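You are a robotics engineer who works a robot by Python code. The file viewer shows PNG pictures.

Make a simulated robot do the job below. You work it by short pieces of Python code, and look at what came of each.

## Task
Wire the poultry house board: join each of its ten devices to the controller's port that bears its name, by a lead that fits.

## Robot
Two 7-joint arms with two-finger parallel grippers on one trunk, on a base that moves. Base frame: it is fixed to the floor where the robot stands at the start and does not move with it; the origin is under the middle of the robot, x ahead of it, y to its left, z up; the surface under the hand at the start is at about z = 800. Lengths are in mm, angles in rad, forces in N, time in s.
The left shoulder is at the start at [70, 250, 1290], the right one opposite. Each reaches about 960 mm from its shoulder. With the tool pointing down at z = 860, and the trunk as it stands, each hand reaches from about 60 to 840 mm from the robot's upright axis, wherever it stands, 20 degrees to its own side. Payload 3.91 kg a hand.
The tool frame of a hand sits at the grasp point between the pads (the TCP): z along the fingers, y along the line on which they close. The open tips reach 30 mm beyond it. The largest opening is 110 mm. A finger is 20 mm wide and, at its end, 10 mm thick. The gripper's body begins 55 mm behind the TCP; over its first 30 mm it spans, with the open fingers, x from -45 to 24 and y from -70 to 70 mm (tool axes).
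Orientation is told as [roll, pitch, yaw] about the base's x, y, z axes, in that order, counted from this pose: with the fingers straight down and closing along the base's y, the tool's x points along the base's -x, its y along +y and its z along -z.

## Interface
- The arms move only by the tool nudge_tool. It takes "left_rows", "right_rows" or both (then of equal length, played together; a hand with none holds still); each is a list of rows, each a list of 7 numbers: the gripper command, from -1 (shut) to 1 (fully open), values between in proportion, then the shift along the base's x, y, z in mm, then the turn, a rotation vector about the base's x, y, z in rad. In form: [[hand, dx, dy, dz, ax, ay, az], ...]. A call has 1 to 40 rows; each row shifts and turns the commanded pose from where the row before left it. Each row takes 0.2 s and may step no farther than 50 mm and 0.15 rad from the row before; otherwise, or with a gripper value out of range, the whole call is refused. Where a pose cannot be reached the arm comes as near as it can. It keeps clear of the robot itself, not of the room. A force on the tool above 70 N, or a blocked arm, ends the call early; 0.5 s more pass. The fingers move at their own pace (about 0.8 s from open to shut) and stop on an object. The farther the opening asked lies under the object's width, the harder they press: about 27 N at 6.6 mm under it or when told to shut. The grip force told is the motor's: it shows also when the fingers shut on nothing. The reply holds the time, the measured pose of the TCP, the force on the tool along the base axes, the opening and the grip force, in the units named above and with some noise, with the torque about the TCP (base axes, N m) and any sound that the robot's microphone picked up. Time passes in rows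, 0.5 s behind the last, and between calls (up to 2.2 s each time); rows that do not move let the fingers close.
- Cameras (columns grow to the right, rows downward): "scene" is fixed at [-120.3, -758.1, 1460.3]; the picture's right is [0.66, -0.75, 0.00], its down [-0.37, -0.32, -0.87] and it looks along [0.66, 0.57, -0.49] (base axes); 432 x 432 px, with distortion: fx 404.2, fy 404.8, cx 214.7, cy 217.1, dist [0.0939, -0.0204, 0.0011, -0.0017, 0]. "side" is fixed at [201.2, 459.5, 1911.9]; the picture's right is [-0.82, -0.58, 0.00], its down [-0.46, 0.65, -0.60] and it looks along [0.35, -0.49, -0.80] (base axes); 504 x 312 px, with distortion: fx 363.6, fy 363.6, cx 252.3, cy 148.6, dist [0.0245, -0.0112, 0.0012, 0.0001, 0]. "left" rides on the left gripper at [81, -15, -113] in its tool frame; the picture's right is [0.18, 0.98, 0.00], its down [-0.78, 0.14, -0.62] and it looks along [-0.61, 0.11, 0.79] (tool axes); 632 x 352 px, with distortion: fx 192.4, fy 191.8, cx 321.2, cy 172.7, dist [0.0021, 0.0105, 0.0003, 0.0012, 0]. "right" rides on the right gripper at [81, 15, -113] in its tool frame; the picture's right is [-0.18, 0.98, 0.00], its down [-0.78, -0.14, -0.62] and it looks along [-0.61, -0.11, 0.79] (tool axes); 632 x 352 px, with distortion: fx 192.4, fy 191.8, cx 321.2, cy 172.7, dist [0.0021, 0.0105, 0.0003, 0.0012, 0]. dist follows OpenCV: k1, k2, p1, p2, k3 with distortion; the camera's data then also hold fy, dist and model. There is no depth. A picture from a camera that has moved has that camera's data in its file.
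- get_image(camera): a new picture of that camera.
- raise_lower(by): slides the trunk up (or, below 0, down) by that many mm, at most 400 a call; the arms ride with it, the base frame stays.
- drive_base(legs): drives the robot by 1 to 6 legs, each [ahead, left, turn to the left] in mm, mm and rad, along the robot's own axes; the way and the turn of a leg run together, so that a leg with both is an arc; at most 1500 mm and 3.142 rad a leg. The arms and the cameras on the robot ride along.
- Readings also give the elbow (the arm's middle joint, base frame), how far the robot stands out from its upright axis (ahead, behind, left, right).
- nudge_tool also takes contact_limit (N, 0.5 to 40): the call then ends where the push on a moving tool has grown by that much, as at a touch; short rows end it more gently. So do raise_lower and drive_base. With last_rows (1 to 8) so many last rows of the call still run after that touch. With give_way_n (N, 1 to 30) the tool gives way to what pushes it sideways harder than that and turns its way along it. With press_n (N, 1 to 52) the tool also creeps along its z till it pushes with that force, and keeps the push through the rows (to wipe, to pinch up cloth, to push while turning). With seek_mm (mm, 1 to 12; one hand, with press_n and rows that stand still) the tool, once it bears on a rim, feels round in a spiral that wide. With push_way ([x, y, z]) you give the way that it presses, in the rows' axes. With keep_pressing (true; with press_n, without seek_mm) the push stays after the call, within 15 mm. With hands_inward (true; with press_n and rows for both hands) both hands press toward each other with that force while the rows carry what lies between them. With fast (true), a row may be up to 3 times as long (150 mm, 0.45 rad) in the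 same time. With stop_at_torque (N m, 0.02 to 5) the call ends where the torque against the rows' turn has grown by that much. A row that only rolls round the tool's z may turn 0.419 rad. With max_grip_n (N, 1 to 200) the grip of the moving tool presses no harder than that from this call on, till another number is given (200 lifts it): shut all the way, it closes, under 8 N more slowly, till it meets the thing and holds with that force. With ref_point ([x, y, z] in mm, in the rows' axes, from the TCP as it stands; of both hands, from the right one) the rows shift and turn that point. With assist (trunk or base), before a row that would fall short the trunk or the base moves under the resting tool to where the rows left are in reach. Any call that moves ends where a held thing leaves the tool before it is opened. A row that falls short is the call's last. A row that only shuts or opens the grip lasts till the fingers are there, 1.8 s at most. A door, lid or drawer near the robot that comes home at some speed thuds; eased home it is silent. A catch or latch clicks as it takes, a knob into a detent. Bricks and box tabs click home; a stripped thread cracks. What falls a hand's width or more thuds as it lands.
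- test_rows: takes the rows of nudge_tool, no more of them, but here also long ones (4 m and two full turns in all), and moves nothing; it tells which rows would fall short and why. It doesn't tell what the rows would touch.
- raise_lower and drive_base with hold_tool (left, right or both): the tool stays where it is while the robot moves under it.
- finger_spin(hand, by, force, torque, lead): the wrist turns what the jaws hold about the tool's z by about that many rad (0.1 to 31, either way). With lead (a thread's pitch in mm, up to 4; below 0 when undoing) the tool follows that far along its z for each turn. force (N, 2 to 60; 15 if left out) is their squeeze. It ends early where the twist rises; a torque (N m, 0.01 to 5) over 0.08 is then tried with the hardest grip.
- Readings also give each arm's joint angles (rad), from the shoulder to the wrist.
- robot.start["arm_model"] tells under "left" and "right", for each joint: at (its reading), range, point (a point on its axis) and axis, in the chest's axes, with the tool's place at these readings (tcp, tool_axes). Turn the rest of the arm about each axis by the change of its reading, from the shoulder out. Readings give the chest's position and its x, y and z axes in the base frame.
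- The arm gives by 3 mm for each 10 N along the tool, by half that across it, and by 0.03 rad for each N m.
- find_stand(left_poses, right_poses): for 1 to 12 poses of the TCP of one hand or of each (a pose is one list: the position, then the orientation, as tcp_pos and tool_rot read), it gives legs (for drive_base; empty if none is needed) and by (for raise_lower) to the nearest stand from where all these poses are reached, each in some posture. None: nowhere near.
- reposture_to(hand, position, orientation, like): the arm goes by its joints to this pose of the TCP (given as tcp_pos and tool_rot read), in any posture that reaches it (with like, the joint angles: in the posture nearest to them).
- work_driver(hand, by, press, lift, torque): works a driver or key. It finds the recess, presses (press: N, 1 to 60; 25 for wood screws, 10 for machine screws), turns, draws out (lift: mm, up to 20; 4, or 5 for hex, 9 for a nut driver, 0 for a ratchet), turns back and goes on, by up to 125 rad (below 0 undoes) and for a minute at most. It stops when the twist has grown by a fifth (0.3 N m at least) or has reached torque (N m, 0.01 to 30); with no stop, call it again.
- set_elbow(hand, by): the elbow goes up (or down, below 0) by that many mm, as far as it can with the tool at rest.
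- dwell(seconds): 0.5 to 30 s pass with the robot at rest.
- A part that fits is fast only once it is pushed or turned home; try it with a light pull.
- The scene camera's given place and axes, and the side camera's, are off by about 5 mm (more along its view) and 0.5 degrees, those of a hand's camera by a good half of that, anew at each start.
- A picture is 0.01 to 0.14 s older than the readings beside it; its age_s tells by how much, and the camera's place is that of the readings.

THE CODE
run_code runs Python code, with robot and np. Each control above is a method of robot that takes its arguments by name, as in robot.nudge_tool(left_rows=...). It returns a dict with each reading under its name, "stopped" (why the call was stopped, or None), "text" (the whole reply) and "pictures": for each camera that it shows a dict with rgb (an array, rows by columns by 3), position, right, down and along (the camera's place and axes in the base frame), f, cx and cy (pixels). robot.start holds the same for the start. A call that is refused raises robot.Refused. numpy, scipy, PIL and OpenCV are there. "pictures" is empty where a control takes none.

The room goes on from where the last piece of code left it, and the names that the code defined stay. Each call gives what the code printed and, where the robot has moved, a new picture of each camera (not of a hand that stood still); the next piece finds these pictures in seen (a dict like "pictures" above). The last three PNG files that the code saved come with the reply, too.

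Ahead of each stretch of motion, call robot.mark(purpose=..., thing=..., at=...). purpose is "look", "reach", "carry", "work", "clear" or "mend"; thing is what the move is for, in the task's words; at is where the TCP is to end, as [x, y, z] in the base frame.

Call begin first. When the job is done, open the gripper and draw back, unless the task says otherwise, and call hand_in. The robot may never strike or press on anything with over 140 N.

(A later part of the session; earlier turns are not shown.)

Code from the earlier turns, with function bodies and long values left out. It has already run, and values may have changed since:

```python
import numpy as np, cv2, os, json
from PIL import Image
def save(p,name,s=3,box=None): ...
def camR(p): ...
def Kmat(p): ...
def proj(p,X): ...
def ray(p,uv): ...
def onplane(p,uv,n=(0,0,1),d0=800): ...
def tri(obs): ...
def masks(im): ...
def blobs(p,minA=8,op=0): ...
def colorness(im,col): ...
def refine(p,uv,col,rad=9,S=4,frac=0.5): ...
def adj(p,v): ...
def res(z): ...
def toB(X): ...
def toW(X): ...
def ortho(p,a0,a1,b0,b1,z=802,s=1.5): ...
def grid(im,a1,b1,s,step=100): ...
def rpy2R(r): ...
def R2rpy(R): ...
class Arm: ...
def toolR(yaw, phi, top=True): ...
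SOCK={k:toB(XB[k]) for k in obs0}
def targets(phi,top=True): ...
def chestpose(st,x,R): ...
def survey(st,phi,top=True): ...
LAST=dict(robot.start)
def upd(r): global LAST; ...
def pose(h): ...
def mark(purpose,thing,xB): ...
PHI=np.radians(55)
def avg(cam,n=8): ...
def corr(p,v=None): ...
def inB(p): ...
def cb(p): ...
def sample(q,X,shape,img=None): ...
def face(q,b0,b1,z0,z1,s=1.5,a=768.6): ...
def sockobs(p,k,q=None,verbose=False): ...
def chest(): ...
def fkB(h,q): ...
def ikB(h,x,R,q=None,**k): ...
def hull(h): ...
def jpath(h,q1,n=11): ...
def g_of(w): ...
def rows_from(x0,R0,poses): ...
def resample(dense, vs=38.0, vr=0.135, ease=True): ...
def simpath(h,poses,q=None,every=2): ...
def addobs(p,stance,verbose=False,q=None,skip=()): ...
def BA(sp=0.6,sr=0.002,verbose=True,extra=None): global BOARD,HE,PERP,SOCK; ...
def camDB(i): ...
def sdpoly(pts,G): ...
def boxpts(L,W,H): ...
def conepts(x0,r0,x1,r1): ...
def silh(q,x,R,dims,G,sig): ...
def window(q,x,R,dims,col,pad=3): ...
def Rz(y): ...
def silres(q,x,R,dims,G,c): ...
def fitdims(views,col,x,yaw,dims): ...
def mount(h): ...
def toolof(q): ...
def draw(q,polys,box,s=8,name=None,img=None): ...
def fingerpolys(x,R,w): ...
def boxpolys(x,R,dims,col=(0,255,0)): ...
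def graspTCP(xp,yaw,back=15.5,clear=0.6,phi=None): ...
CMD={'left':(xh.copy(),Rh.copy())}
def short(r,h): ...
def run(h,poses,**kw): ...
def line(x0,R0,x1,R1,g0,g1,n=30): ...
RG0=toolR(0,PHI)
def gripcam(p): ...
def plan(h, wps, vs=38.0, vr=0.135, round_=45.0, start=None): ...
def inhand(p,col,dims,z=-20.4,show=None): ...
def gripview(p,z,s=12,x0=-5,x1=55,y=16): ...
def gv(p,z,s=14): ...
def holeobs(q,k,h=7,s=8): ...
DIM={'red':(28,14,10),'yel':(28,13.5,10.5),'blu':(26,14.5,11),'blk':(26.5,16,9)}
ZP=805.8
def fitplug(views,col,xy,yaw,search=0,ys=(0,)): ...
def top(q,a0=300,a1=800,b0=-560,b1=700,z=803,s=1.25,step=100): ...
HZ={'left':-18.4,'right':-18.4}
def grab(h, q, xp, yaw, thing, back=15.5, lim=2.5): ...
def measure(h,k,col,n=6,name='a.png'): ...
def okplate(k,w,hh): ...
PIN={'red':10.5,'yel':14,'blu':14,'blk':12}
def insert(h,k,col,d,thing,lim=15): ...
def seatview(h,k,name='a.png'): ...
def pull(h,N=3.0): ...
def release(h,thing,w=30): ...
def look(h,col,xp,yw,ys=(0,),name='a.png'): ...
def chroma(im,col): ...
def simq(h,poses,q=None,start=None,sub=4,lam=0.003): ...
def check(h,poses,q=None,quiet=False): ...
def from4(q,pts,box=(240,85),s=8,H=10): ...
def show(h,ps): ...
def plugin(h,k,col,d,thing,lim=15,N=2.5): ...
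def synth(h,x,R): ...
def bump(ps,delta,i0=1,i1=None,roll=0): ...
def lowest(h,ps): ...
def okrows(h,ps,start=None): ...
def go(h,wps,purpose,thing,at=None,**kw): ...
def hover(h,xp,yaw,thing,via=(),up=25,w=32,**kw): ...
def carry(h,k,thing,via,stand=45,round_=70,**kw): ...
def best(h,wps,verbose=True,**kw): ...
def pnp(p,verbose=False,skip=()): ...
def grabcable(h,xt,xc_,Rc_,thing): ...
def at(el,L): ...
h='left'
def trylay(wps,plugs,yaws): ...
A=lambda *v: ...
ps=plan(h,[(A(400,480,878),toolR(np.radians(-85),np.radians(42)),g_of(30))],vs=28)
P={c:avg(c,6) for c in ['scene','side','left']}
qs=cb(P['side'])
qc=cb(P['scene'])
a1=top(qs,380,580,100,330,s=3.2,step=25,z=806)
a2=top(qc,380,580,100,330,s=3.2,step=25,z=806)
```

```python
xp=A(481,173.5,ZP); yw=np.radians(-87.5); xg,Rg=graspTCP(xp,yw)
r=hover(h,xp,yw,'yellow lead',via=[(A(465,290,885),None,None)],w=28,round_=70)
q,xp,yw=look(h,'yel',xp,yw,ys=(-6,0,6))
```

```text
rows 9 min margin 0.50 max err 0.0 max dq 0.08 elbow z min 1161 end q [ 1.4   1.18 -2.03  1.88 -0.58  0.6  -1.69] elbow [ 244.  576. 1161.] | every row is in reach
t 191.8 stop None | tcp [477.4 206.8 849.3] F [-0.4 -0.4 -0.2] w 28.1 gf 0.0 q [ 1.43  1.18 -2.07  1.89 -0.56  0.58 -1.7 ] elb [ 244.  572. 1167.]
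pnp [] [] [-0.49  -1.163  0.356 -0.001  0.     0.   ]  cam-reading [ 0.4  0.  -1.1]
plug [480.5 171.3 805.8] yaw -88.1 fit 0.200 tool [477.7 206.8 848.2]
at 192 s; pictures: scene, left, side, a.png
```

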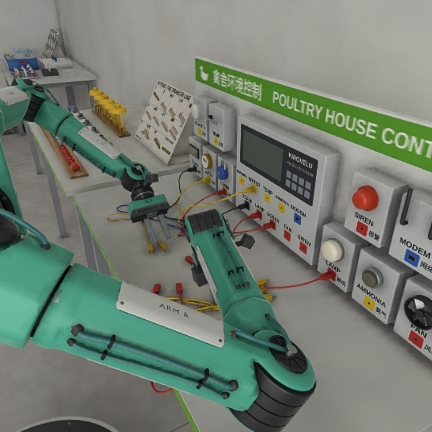

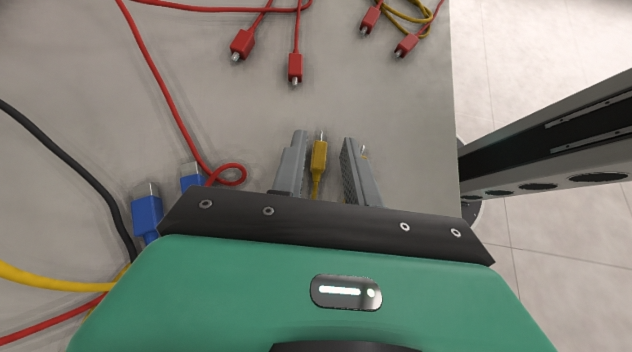

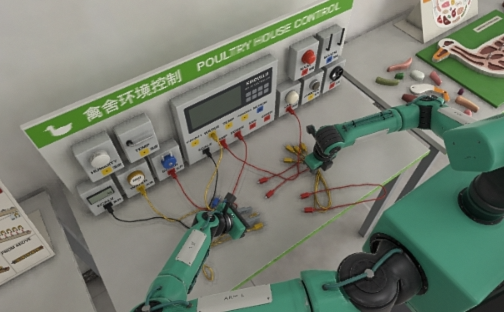

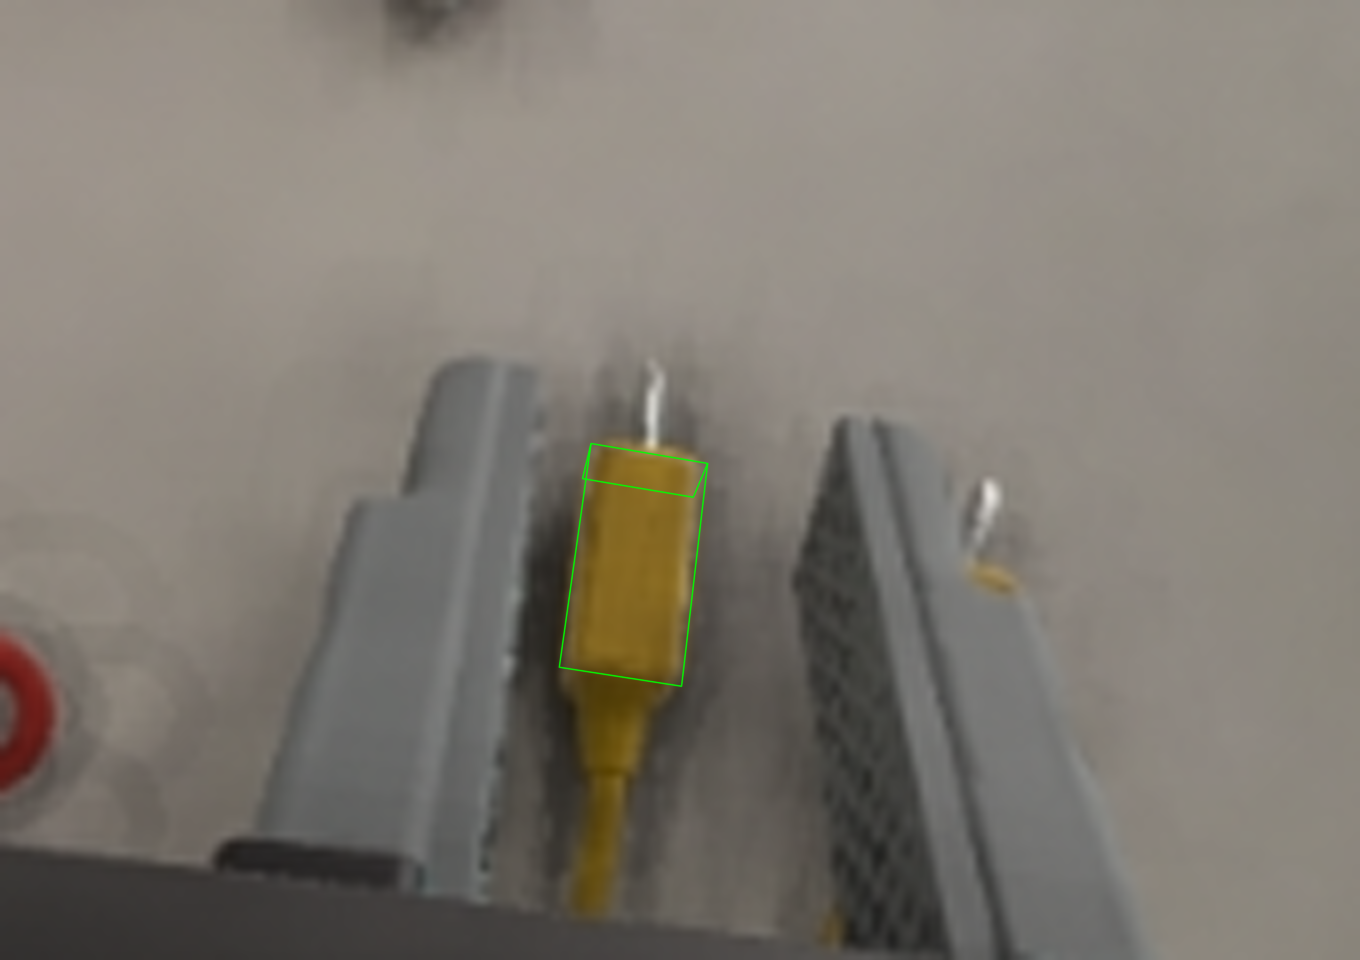

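```python
if grab(h,q,xp,yw,'yellow lead'):
    x0=CMD[h][0]
    r=carry(h,'cHUM','HUMIDITY lead',via=[(x0+[5,0,50],CMD[h][1],None),(A(620,228,955),RG0,None)],stand=47)
    if r and not r['stopped']: d,q=measure(h,'cHUM','yel')
```

```text
grab correction [ 1.6 -1.1  0. ] turn 0.6 deg down -23.6
t 194.1 stop stopped in row 9 (left hand): the force on the tool changed by as much as was asked; the commanded pose now lies on the row's line, as far along as the tool got | tcp [480.5 206.6 825.2] F [-0.5 -0.4  0.9] w 28.0 gf 0.1 q [ 1.35  1.14 -2.03  1.83 -0.53  0.59 -1.78] elb [ 251.  563. 1158.]
   >> stopped in row 9 (left hand): the force on the tool changed by as much as was asked; the commanded pose now lies on the row's line, as far along as the tool got
t 195.0 stop None | tcp [480.8 205.8 825.8] F [-0.7 -0.2 -0.2] w 11.4 gf 27.2 q [ 1.35  1.14 -2.03  1.83 -0.53  0.59 -1.78] elb [ 251.  563. 1158.]
pitch 9 cost 2.58
rows 16 min margin 0.36 max err 0.0 max dq 0.17 elbow z min 1162 end q [ 1.6   0.9  -1.99  1.92  0.37 -0.93 -1.53] elbow [ 342.  512. 1203.] | every row is in reach
t 198.6 stop None | tcp [686.8 225.  953.8] F [0.7 0.1 0.1] w 11.4 gf 27.0 q [ 1.62  0.9  -2.01  1.92  0.38 -0.93 -1.52] elb [ 338.  512. 1207.]
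pnp ['cHUM', 'cTEM', 'cAMM', 'cMOD', 'cFAN', 'cSIR'] [] [ 2.548 -0.413  0.23  -0.    -0.001  0.   ] max px 0.14 cam-reading [ 0.7 -1.6 -1.5]
hole off [ 0.   -0.01 -0.51] 4.8 4.7
in hand [ 34.29  -0.33 -18.4 ] w 11.9 | tool [687.5 223.4 952.3] rot err [-0.001  0.003 -0.004] | to go [46.56  2.89  1.02]
at 199 s; pictures: scene, left, side, a.png
```

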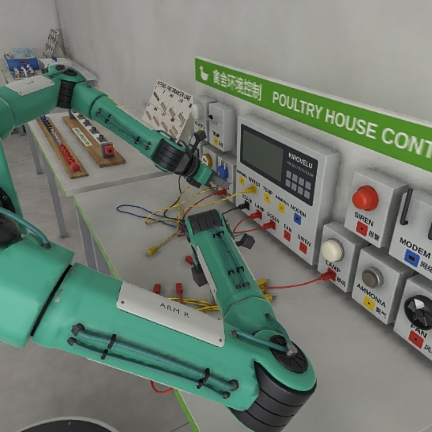

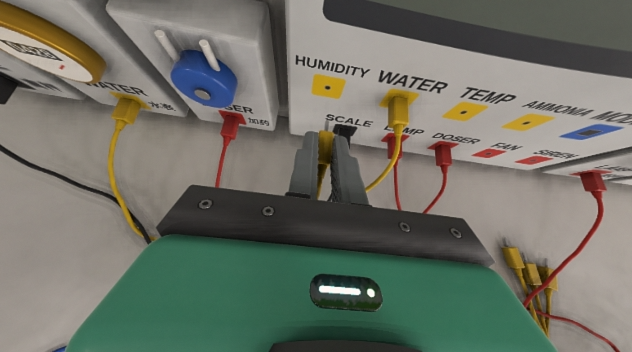

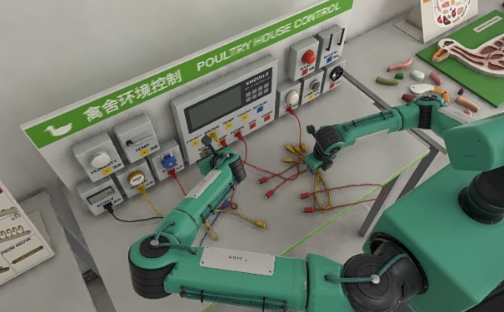

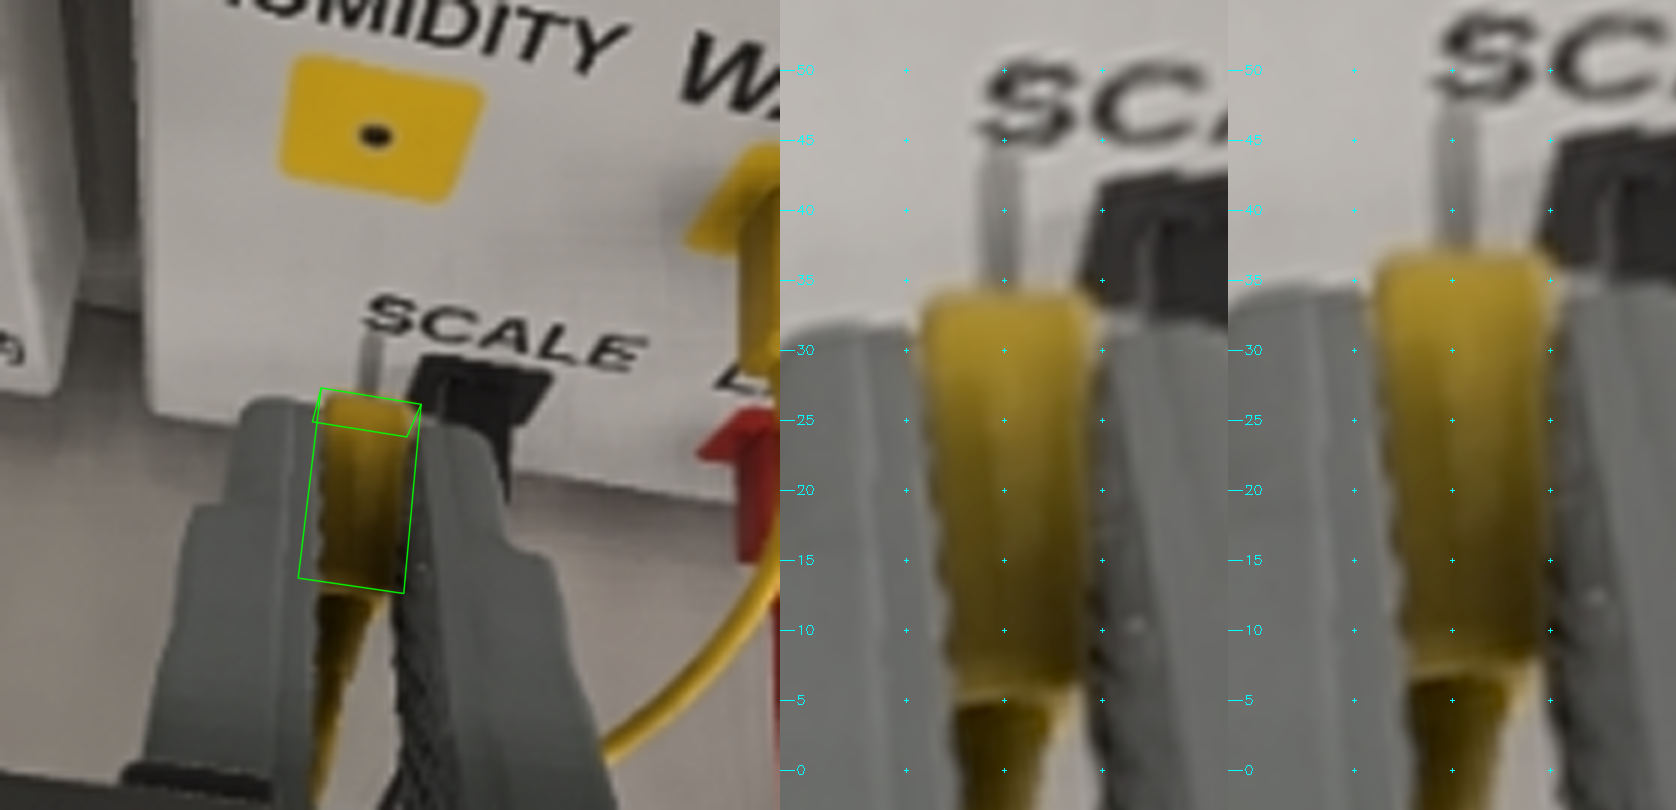

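```python
print(DIM,PIN,HZ)
P={c:avg(c,8) for c in ['scene','side','left']}
save(P['scene'],'c.png',20,(195,160,245,205))
save(P['side'],'b.png',20,(180,122,235,165))
save(P['left'],'a.png',16,(295,110,360,180))
```

```text
{'red': (28, 14, 10), 'yel': (28, 14, 10), 'blu': (28, 14, 10.5), 'blk': (28, 14, 10)} {'red': 10.5, 'yel': 14.5, 'blu': 14, 'blk': 9.5} {'left': -18.4, 'right': -18.4}
at 199 s; pictures: c.png, b.png, a.png
```

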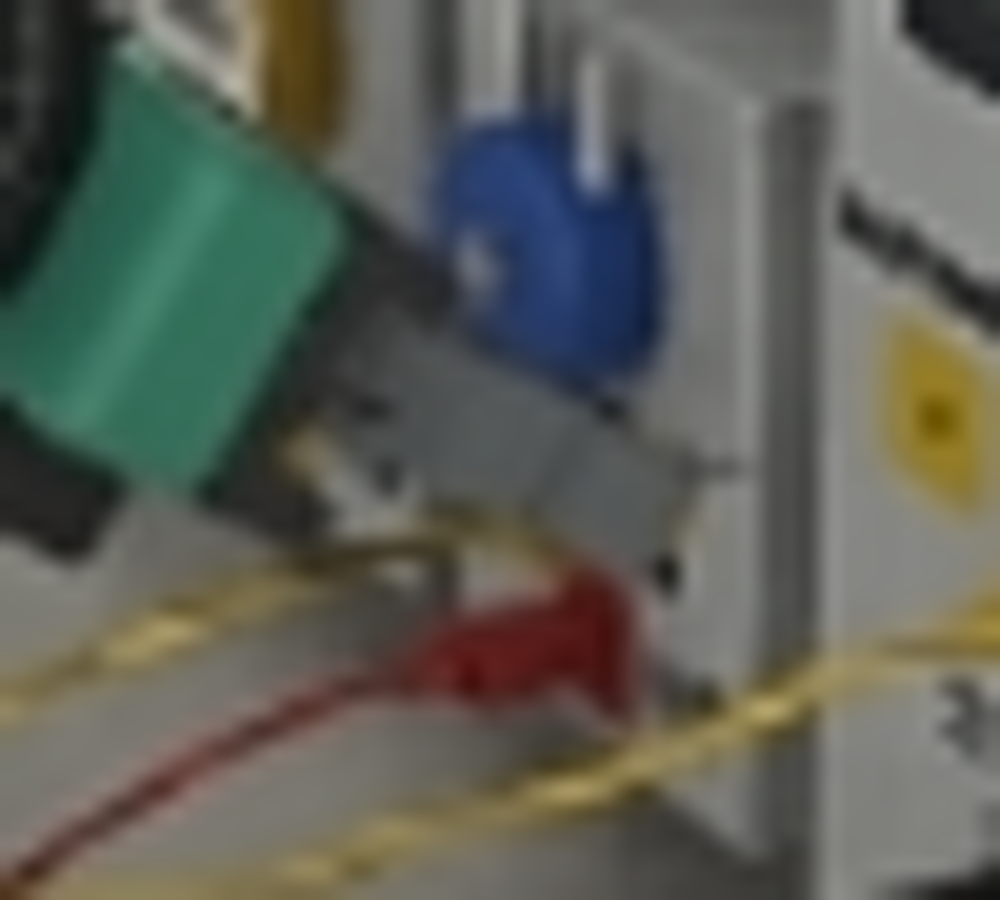

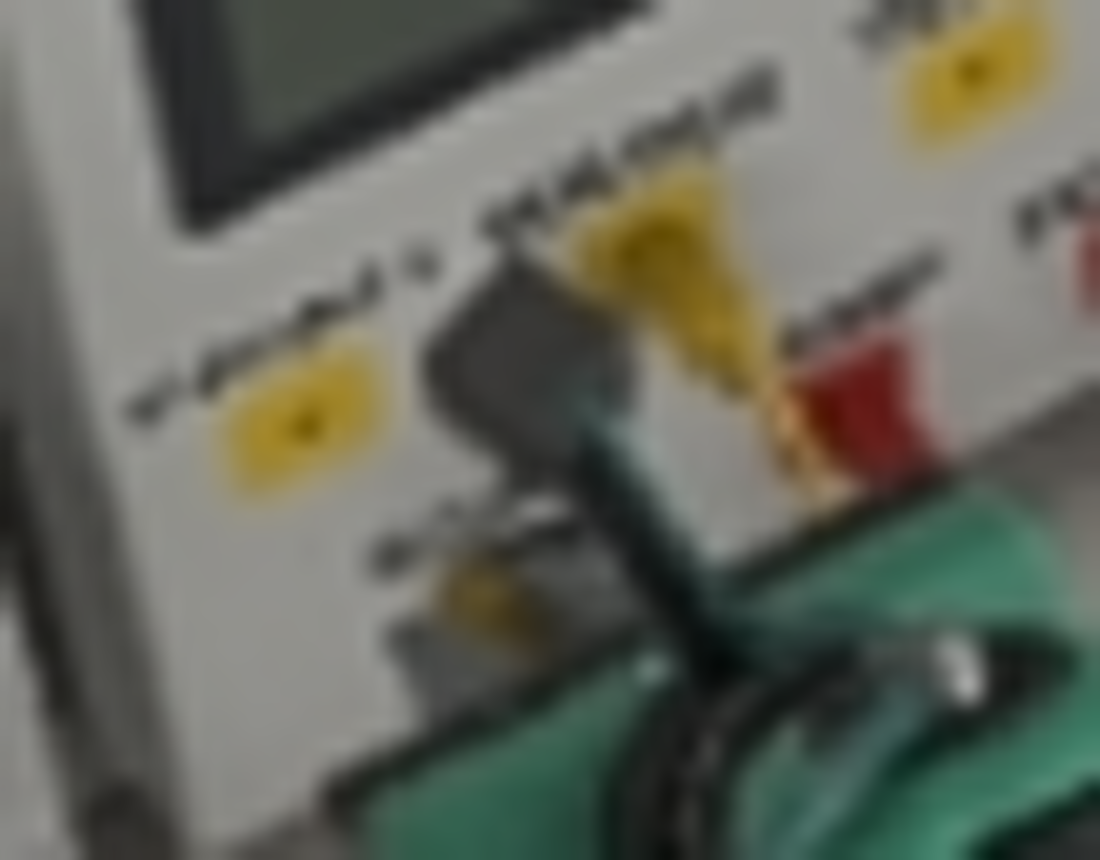

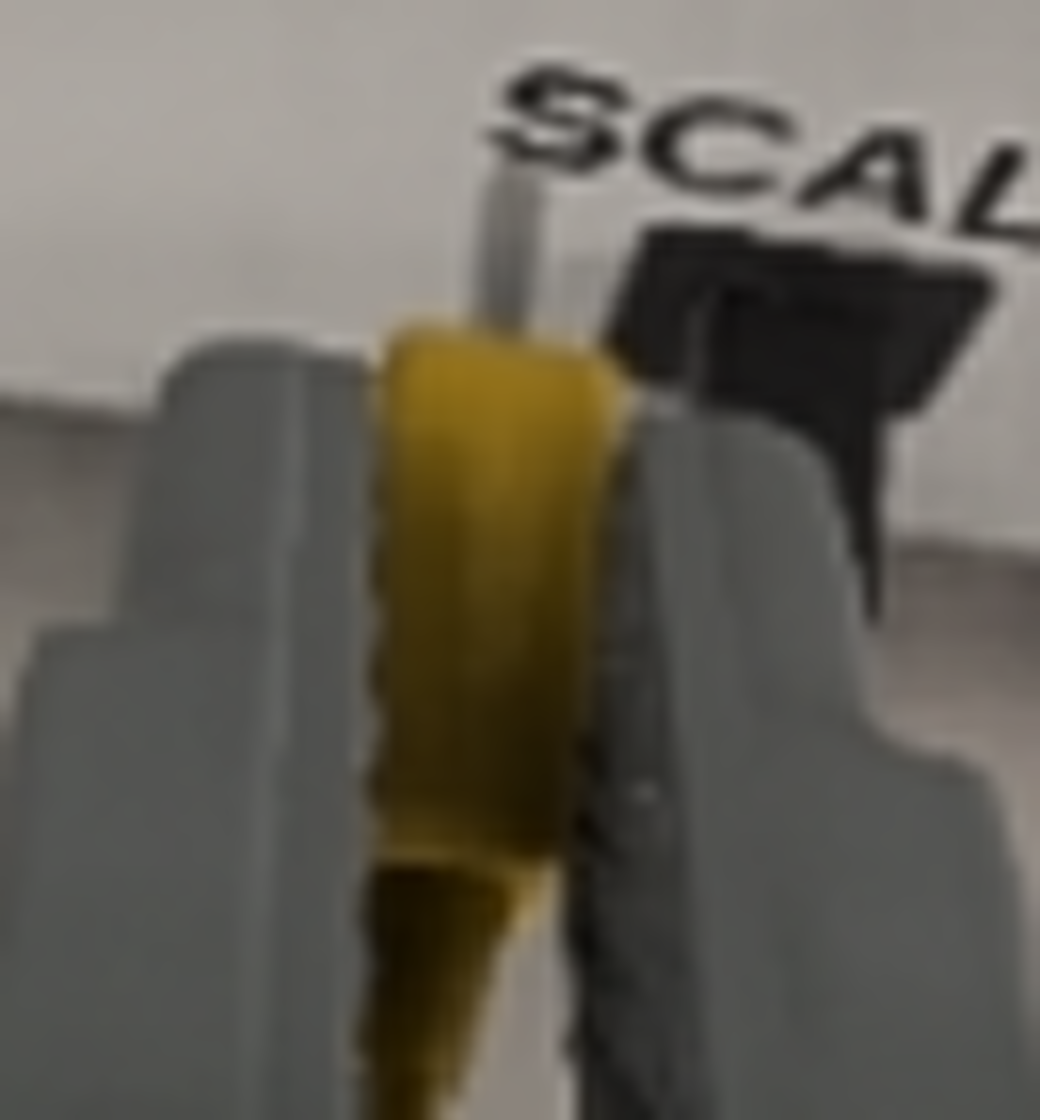

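```python
qc=cb(P['scene']); qs=cb(P['side']); xt,Rt=toolof(q)
im=P['scene']['rgb'].astype(float).mean(2)
print(im[179:188,227:235].round().astype(int)); print(im[178:185,238:245].round().astype(int))
print('hole',proj(qc,SOCK['cHUM'][None]).round(2))
for hz in(-18.4,-16.9,-15):
    print(hz,proj(qc,np.array([xt+Rt@RG0.T@A(x,0,hz) for x in(34,41,48)])).round(2).tolist())
```

```text
[[ 97 109 111 114 117 134  92  81]
 [101 108 113 118 120 134  90  79]
 [ 96 103 111 118 122 132  88  79]
 [ 82  86  89 117 117 128  86  77]
 [ 86  81  72  87  93 112  84  77]
 [ 88  85  82 116 127 128  85  77]
 [ 86  79  94 126 127 127  84  77]
 [ 84  85 111 124 125 127  84  77]
 [ 83  79 126 124 124 124  83  78]]
[[130 118 107 104 106 113 131]
 [130 118 107 100 103 109 121]
 [130 117 106  71  80 108 120]
 [130 116 107  75  79 107 120]
 [130 119 108 102 102 107 120]
 [130 127 116 106 103 105 120]
 [133 132 131 120 108 107 121]]
hole [[241.46 180.34]]
-18.4 [[228.86, 184.1], [230.83, 183.63], [232.8, 183.17]]
-16.9 [[228.86, 183.65], [230.84, 183.19], [232.81, 182.73]]
-15 [[228.87, 183.08], [230.85, 182.62], [232.82, 182.16]]
at 199 s; pictures: none, as the robot has not moved
```

```python
def measure2(h,k,col,hz,dims):
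    o1,o2=HZ[h],DIM[col]; HZ[h]=hz; DIM[col]=dims
    try: return measure(h,k,col)
    finally: HZ[h]=o1; DIM[col]=o2
d,q=measure2(h,'cHUM','yel',-16.5,(28,11.5,14))
ok,q=plugin(h,'cHUM','yel',d,'HUMIDITY lead'); print(ok)
```

```text
pnp ['cHUM', 'cTEM', 'cAMM', 'cMOD', 'cFAN', 'cSIR'] [] [ 2.53  -0.408  0.23  -0.    -0.001  0.   ] max px 0.12 cam-reading [ 0.7 -1.6 -1.5]
hole off [ 0.    0.   -0.52] 4.8 4.6
in hand [ 32.04   0.12 -16.5 ] w 11.7 | tool [687.5 223.4 952.3] rot err [-0.001  0.003 -0.004] | to go [48.8   2.4  -0.91]
t 202.2 stop stopped in row 12 (left hand): the force on the tool changed by as much as was asked; the commanded pose now lies on the row's line, as far along as the tool got | tcp [735.1 226.1 952.5] F [-4.2  0.8  1.3] w 11.4 gf 26.7 q [ 1.62  0.83 -2.    1.76  0.45 -0.84 -1.58] elb [ 360.  491. 1208.]
   >> heard: snap
   >> stopped in row 12 (left hand): the force on the tool changed by as much as was asked; the commanded pose now lies on the row's line, as far along as the tool got
went 48.3 of 48.8 snap
pnp ['cTEM', 'cAMM', 'cFAN', 'cSIR'] [] [ 1.569 -0.78   0.464 -0.     0.004 -0.001] max px 0.12 cam-reading [ 0.7 -0.2 -0.6]
tool [735.9 225.9 951.9] rel socket [ 32.4  -0.2 -17. ]
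t 202.8 stop None | tcp [734.9 225.8 952. ] F [ 2.3 -1.5  0.4] w 11.4 gf 27.4 q [ 1.61  0.83 -1.99  1.77  0.43 -0.85 -1.57] elb [ 358.  493. 1207.]
   >> left_mean force: [1.36, -2.61, -0.17]
   >> right_mean force: [-0.04, -0.11, 0.37]
pull 2.3 N, moved -0.2 of -3.2
True
at 203 s; pictures: scene, left, side, a.png
```

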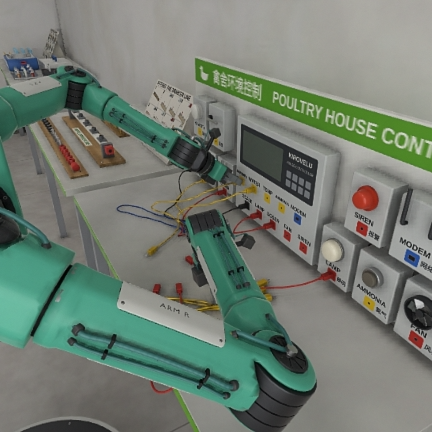

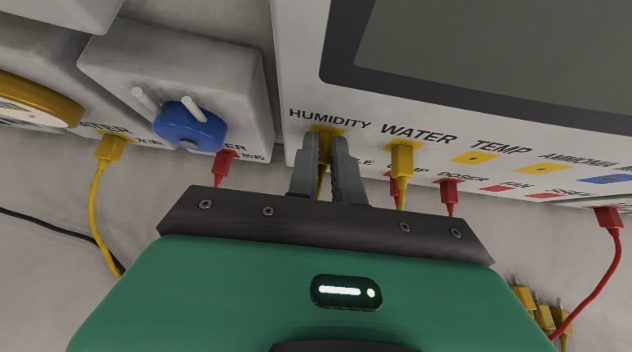

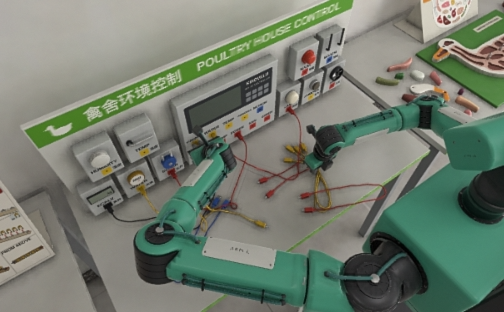

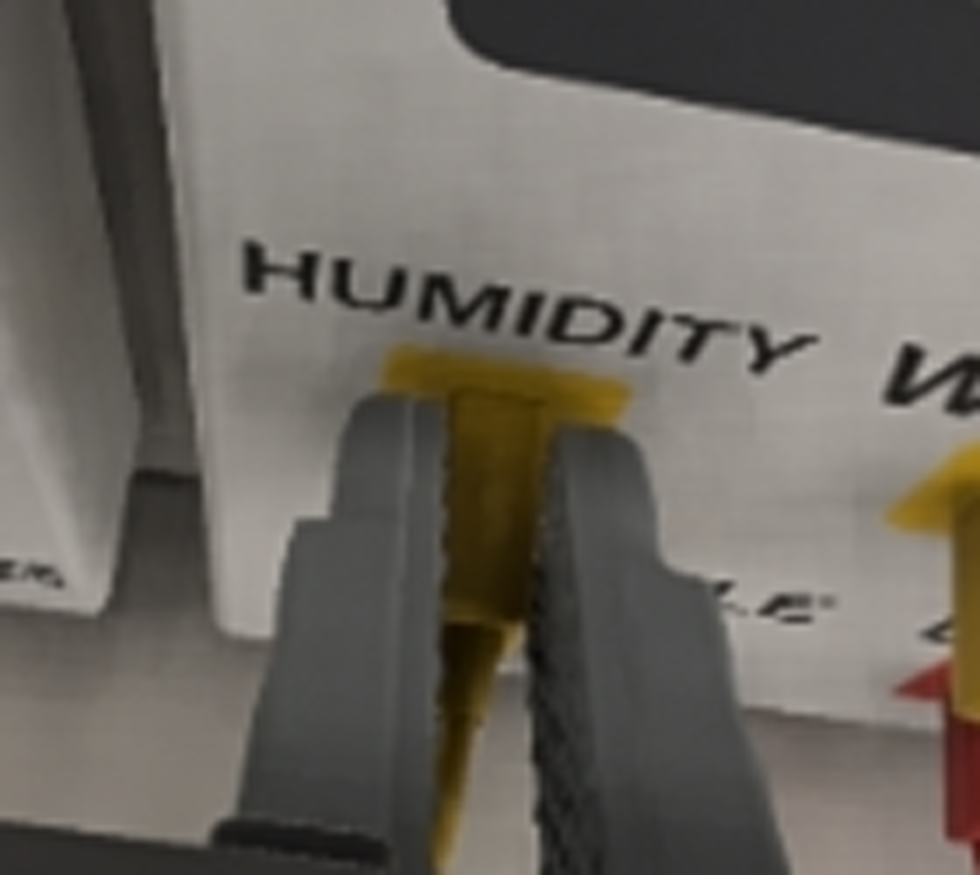

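```python
P={c:avg(c,8) for c in ['scene','side']}
qs=cb(P['side']); qc=cb(P['scene'])
a1=top(qs,380,660,100,400,s=2.6,step=25,z=806); a2=top(qc,380,660,100,400,s=2.6,step=25,z=806)
Image.fromarray(np.hstack([a1,a2])).save('a.png')
save(P['scene'],'b.png',8,(100,150,260,275))
```

```text
at 203 s; pictures: a.png, b.png
```

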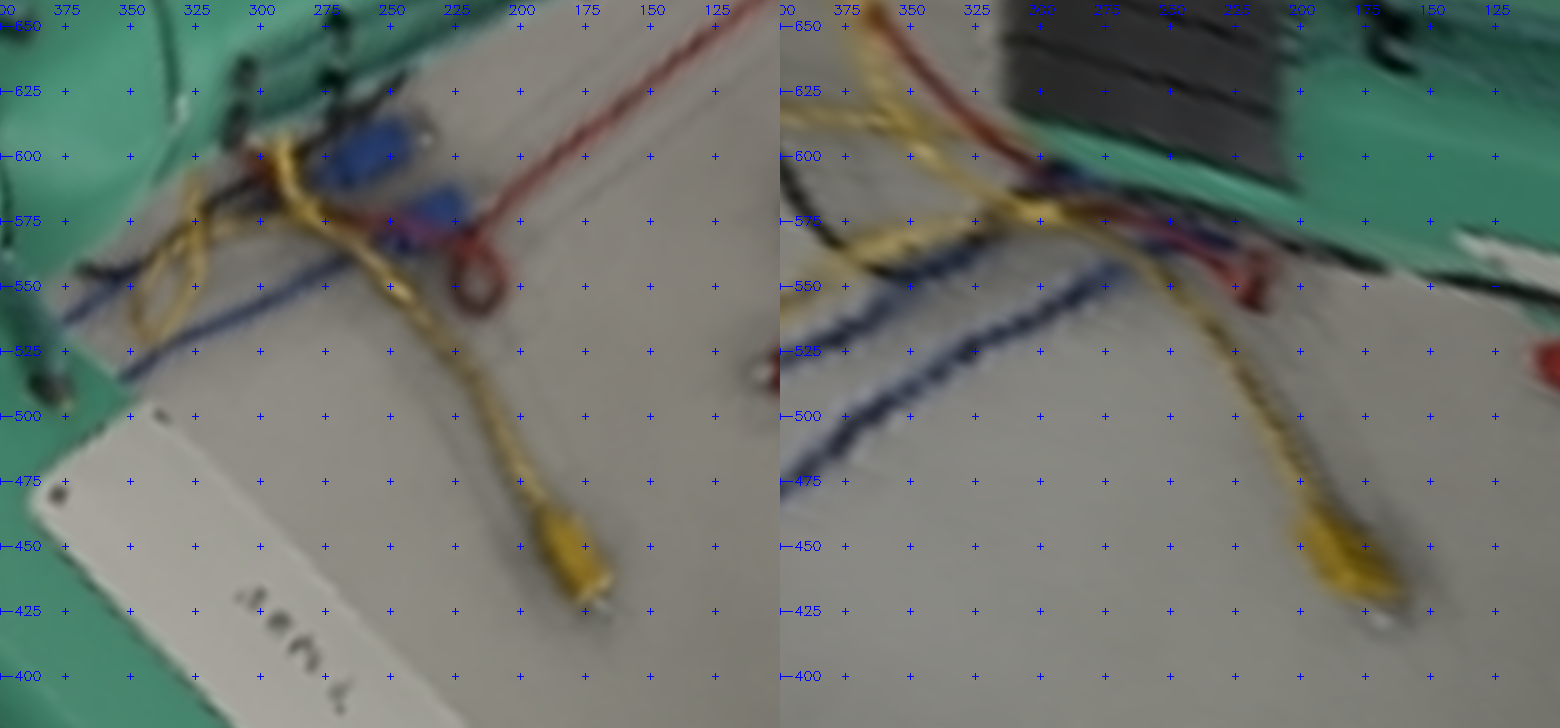

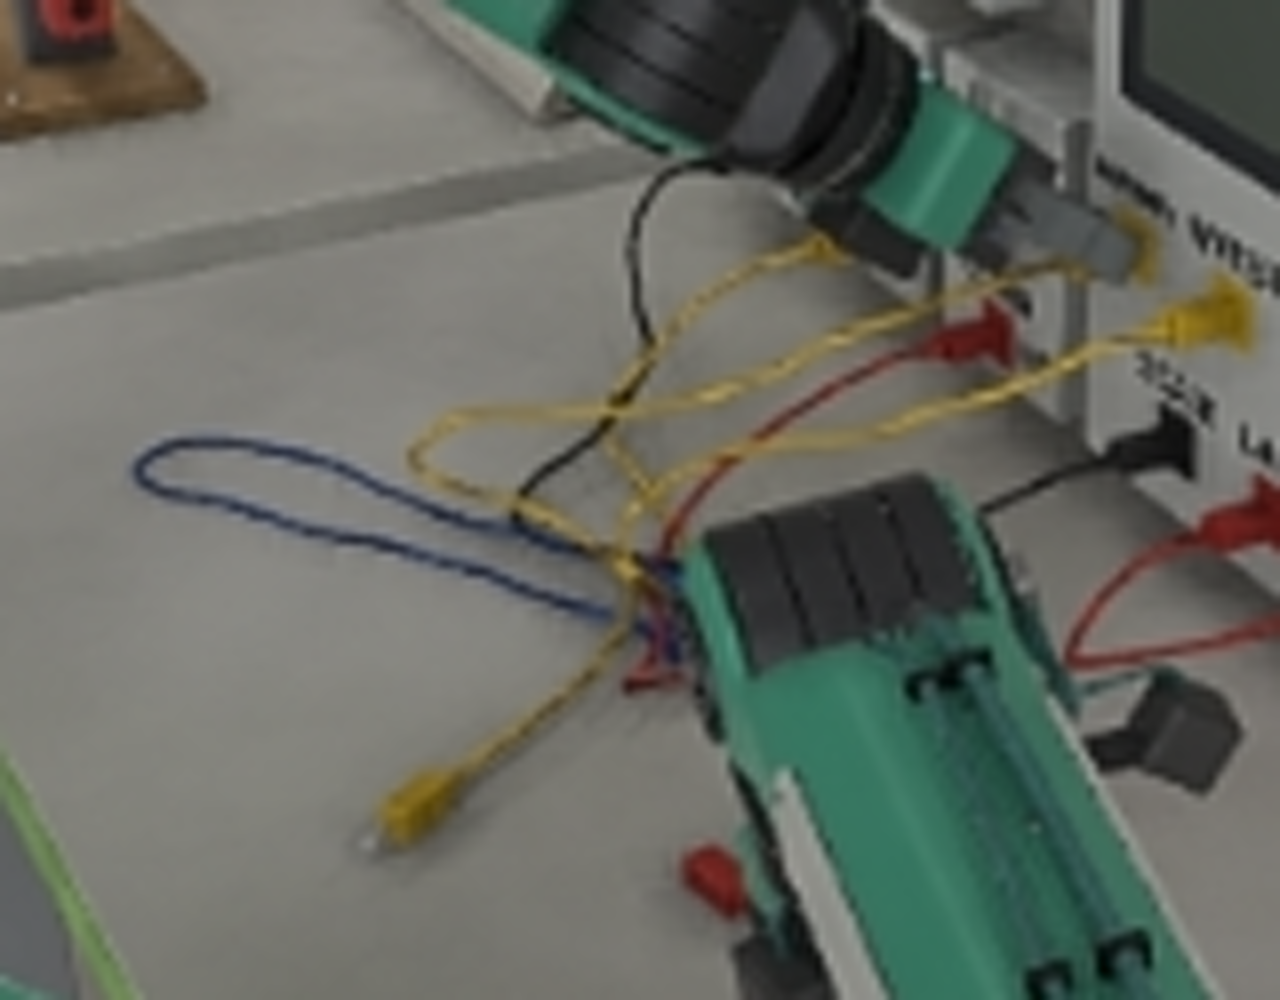

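```python
xp,yw,c=fitplug([qs,qc],'yel',(433,171),np.radians(-153),ys=(-8,0,8)); print(xp,np.degrees(yw),c)
xg,Rg=graspTCP(xp,yw); x0=pose(h)[0]
wps=[(x0+[-55,0,42],RG0,None),(A(560,205,985),toolR(np.radians(-75),PHI),None),(xg+[0,0,95],toolR(yw+.25,PHI),None),(xg+[0,0,25],Rg,g_of(32))]
ps=best(h,wps,round_=60); show(h,ps); check(h,ps)
```

```text
[433.437 173.519 805.8  ] -147.75787227411857 0.13550026215287053
pitch 15 cost 3.40
[716. 227. 965.] [ 1.64  0.87 -1.99  1.84  0.44 -0.89 -1.57] 0.07 0.0 [ 354.  503. 1210.]
[686. 226. 985.] [ 1.67  0.92 -1.99  1.95  0.45 -0.95 -1.57] 0.11 0.0 [ 338.  517. 1219.]
[670. 224. 990.] [ 1.67  0.98 -2.    2.01  0.37 -0.88 -1.6 ] 0.08 0.0 [ 319.  532. 1217.]
[659. 222. 992.] [ 1.67  1.04 -2.01  2.04  0.3  -0.74 -1.64] 0.14 0.0 [ 300.  546. 1214.]
[647. 220. 992.] [ 1.66  1.09 -2.02  2.05  0.24 -0.59 -1.69] 0.15 0.0 [ 282.  557. 1210.]
[635. 218. 991.] [ 1.65  1.14 -2.02  2.05  0.18 -0.43 -1.72] 0.16 0.0 [ 265.  566. 1206.]
[623. 216. 990.] [ 1.64  1.18 -2.03  2.04  0.13 -0.27 -1.76] 0.16 0.0 [ 252.  573. 1204.]
[612. 214. 989.] [ 1.64  1.2  -2.04  2.02  0.1  -0.1  -1.8 ] 0.17 0.0 [ 242.  578. 1203.]
[600. 212. 987.] [ 1.65  1.22 -2.06  1.99  0.07  0.07 -1.83] 0.17 0.0 [ 237.  580. 1204.]
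[588. 210. 985.] [ 1.66  1.22 -2.09  1.96  0.04  0.23 -1.85] 0.16 0.0 [ 236.  580. 1205.]
[577. 208. 983.] [ 1.67  1.21 -2.12  1.92  0.01  0.38 -1.86] 0.15 0.0 [ 239.  579. 1207.]
[566. 206. 979.] [ 1.68  1.19 -2.13  1.87 -0.03  0.53 -1.87] 0.15 0.0 [ 246.  576. 1208.]
[553. 204. 975.] [ 1.69  1.17 -2.15  1.84 -0.07  0.66 -1.88] 0.13 0.0 [ 254.  572. 1210.]
[540. 203. 969.] [ 1.69  1.14 -2.16  1.8  -0.11  0.78 -1.9 ] 0.12 0.0 [ 263.  567. 1211.]
[527. 201. 963.] [ 1.69  1.11 -2.18  1.77 -0.15  0.89 -1.92] 0.11 0.0 [ 275.  561. 1213.]
[515. 199. 955.] [ 1.69  1.07 -2.19  1.74 -0.2   0.99 -1.95] 0.1 0.0 [ 287.  554. 1214.]
[502. 197. 947.] [ 1.69  1.03 -2.21  1.72 -0.25  1.08 -1.97] 0.09 0.0 [ 301.  545. 1216.]
[490. 196. 939.] [ 1.7   0.99 -2.22  1.71 -0.3   1.15 -2.  ] 0.07 0.0 [ 314.  536. 1218.]
[479. 194. 930.] [ 1.7   0.94 -2.24  1.69 -0.36  1.21 -2.04] 0.06 0.0 [ 328.  525. 1220.]
[471. 193. 920.] [ 1.7   0.9  -2.25  1.68 -0.42  1.27 -2.08] 0.06 0.0 [ 342.  513. 1221.]
[463. 192. 893.] [ 1.66  0.84 -2.27  1.65 -0.49  1.29 -2.15] 0.07 0.0 [ 360.  497. 1214.]
[462. 192. 864.] [ 1.62  0.77 -2.28  1.61 -0.55  1.3  -2.21] 0.06 0.0 [ 377.  479. 1204.]
[462. 192. 851.] [ 1.6   0.75 -2.28  1.58 -0.57  1.32 -2.24] 0.04 0.0 [ 385.  470. 1196.]
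rows 23 min margin 0.29 max err 0.0 max dq 0.17 elbow z min 1196 end q [ 1.6   0.75 -2.28  1.58 -0.57  1.32 -2.24] elbow [ 385.  470. 1196.] | every row is in reach
at 203 s; pictures: scene, side
```

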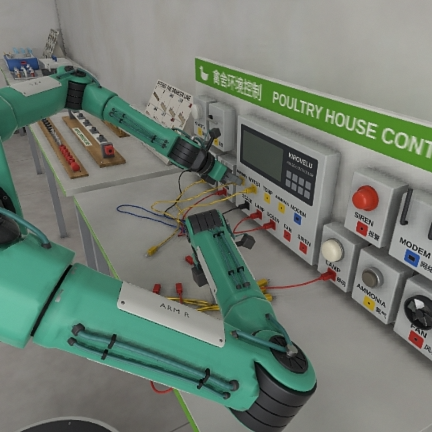

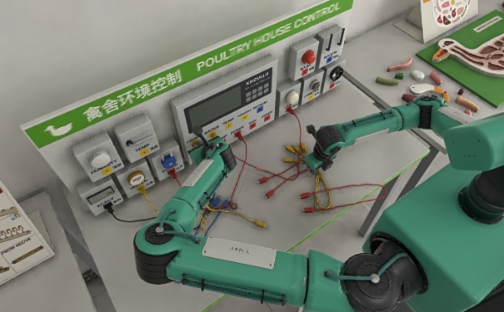

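```python
release(h,'HUMIDITY lead'); x0=CMD[h][0]
wps=[(x0+[-55,0,42],RG0,None),(A(560,205,985),toolR(np.radians(-75),PHI),None),(xg+[0,0,95],toolR(yw+.25,PHI),None),(xg+[0,0,25],Rg,g_of(32))]
r=go(h,wps,'reach','HUMIDITY lead',xg,round_=60)
q,xp,yw=look(h,'yel',xp,yw,ys=(-6,0,6))
```

```text
t 204.1 stop None | tcp [733.4 227.2 952.6] F [-0.6 -0.3  0. ] w 30.3 gf 0.0 q [ 1.62  0.83 -2.    1.77  0.44 -0.85 -1.58] elb [ 358.  491. 1206.]
pitch 15 cost 3.40
rows 23 min margin 0.29 max err 0.0 max dq 0.17 elbow z min 1196 end q [ 1.6   0.75 -2.28  1.57 -0.57  1.32 -2.24] elbow [ 384.  470. 1196.] | every row is in reach
t 209.1 stop None | tcp [461.8 191.7 851.3] F [ 0.2  0.2 -0.9] w 31.4 gf 0.0 q [ 1.54  0.78 -2.18  1.58 -0.64  1.35 -2.2 ] elb [ 372.  476. 1182.]
pnp [] [] [-0.695  0.221 -0.423  0.     0.     0.   ]  cam-reading [ 0.3 -0.6 -1.4]
plug [432.9 173.7 805.8] yaw -149.5 fit 0.182 tool [462.1 191.1 849.9]
at 209 s; pictures: scene, left, side, a.png
```

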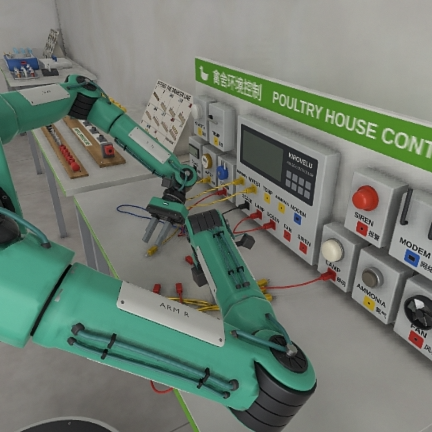

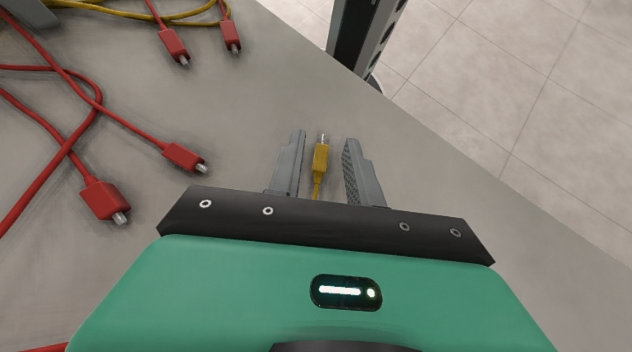

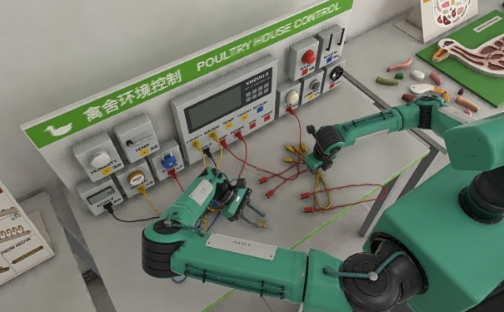

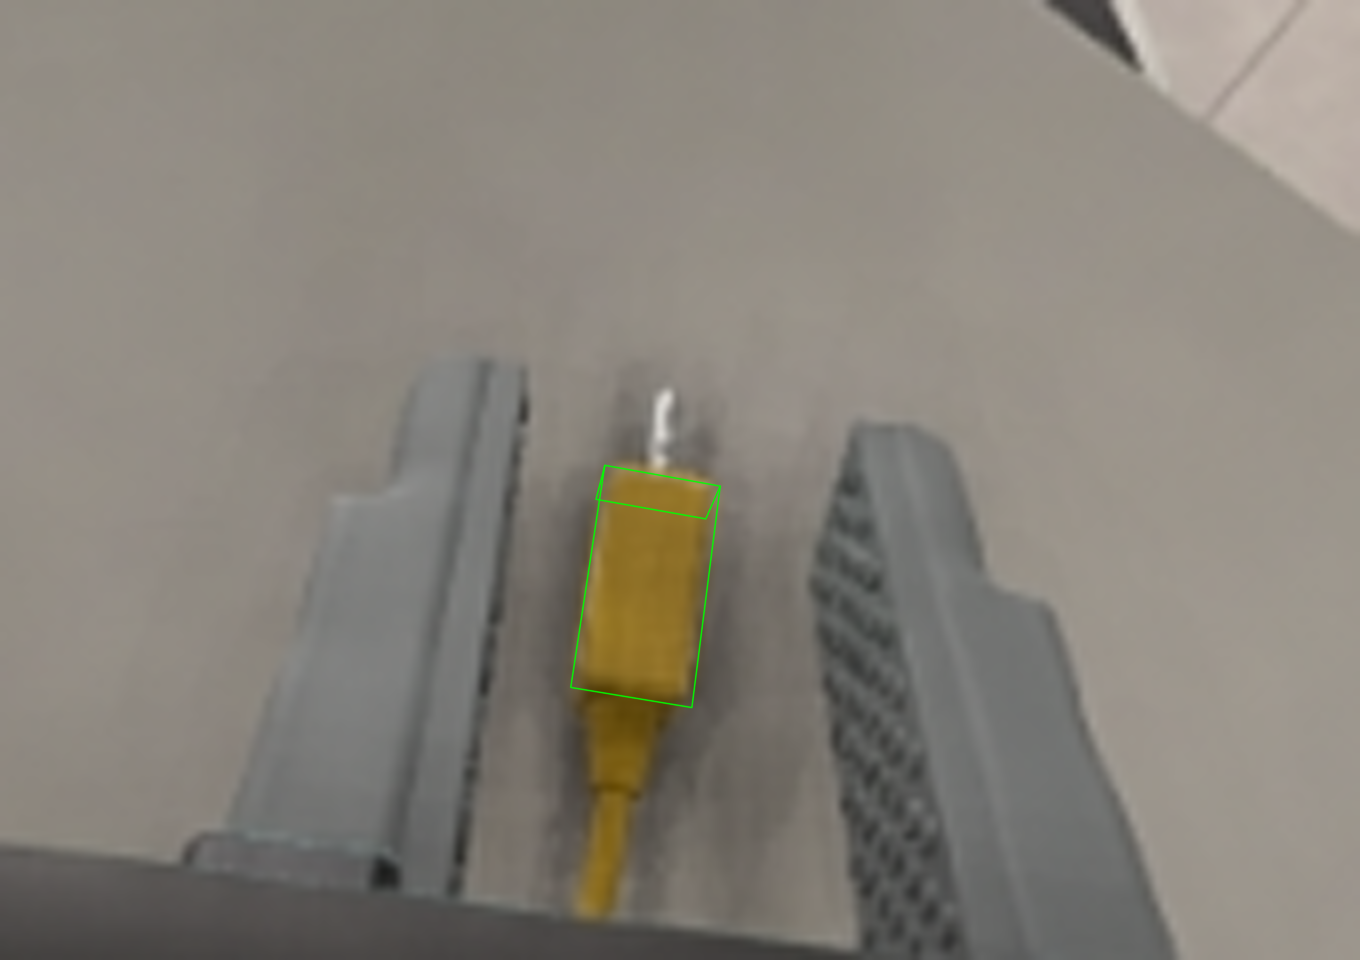

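```python
if grab(h,q,xp,yw,'HUMIDITY lead'):
    x0=CMD[h][0]
    r=carry(h,'dHUM','HUMIDITY lead',via=[(x0+[0,10,80],CMD[h][1],None),(A(500,330,1000),toolR(np.radians(-70),PHI),None),(A(620,510,1030),RG0,None)],stand=47)
    if r and not r['stopped']:
        d,q=measure2(h,'dHUM','yel',-16.8,(28,11.5,14)) if LAST[h+'_grip_width']<12.8 else measure(h,'dHUM','yel')
```

```text
grab correction [0.4 0.1 0. ] turn 1.7 deg down -25.3
t 211.6 stop stopped in row 9 (left hand): the force on the tool changed by as much as was asked; the commanded pose now lies on the row's line, as far along as the tool got | tcp [462.2 192.5 825.9] F [ 0.2 -0.   0.1] w 31.4 gf 0.1 q [ 1.48  0.75 -2.17  1.52 -0.66  1.36 -2.24] elb [ 379.  471. 1165.]
   >> stopped in row 9 (left hand): the force on the tool changed by as much as was asked; the commanded pose now lies on the row's line, as far along as the tool got
t 212.1 stop None | tcp [461.9 191.1 826.1] F [ 0.5 -0.7  2.7] w 11.6 gf 27.0 q [ 1.48  0.74 -2.17  1.52 -0.66  1.36 -2.24] elb [ 379.  467. 1166.]
pitch -13.5 cost 4.35
rows 25 min margin 0.30 max err 0.0 max dq 0.27 elbow z min 1176 end q [ 2.02  1.34 -2.27  1.67 -2.09  0.43  0.72] elbow [ 183.  597. 1237.] | every row is in reach
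t 218.2 stop None | tcp [ 686.   513.3 1029.3] F [ 0.   0.  -0.2] w 11.6 gf 27.5 q [ 1.87  1.36 -2.09  1.67 -2.08  0.47  0.67] elb [ 180.  595. 1224.]
pnp ['cTEM', 'cFAN', 'dHUM', 'dTEM'] [] [ 1.017  0.027  0.888  0.001  0.002 -0.002] max px 0.06 cam-reading [ 1.5 -0.9 -1.5]
hole off [ 0.    0.02 -0.42] 4.8 4.6
in hand [ 33.88   0.42 -16.8 ] w 11.6 | tool [ 687.5  512.4 1027.8] rot err [ 0.004  0.003 -0.001] | to go [46.95  0.09  1.11]
at 218 s; pictures: scene, left, side, a.png
```

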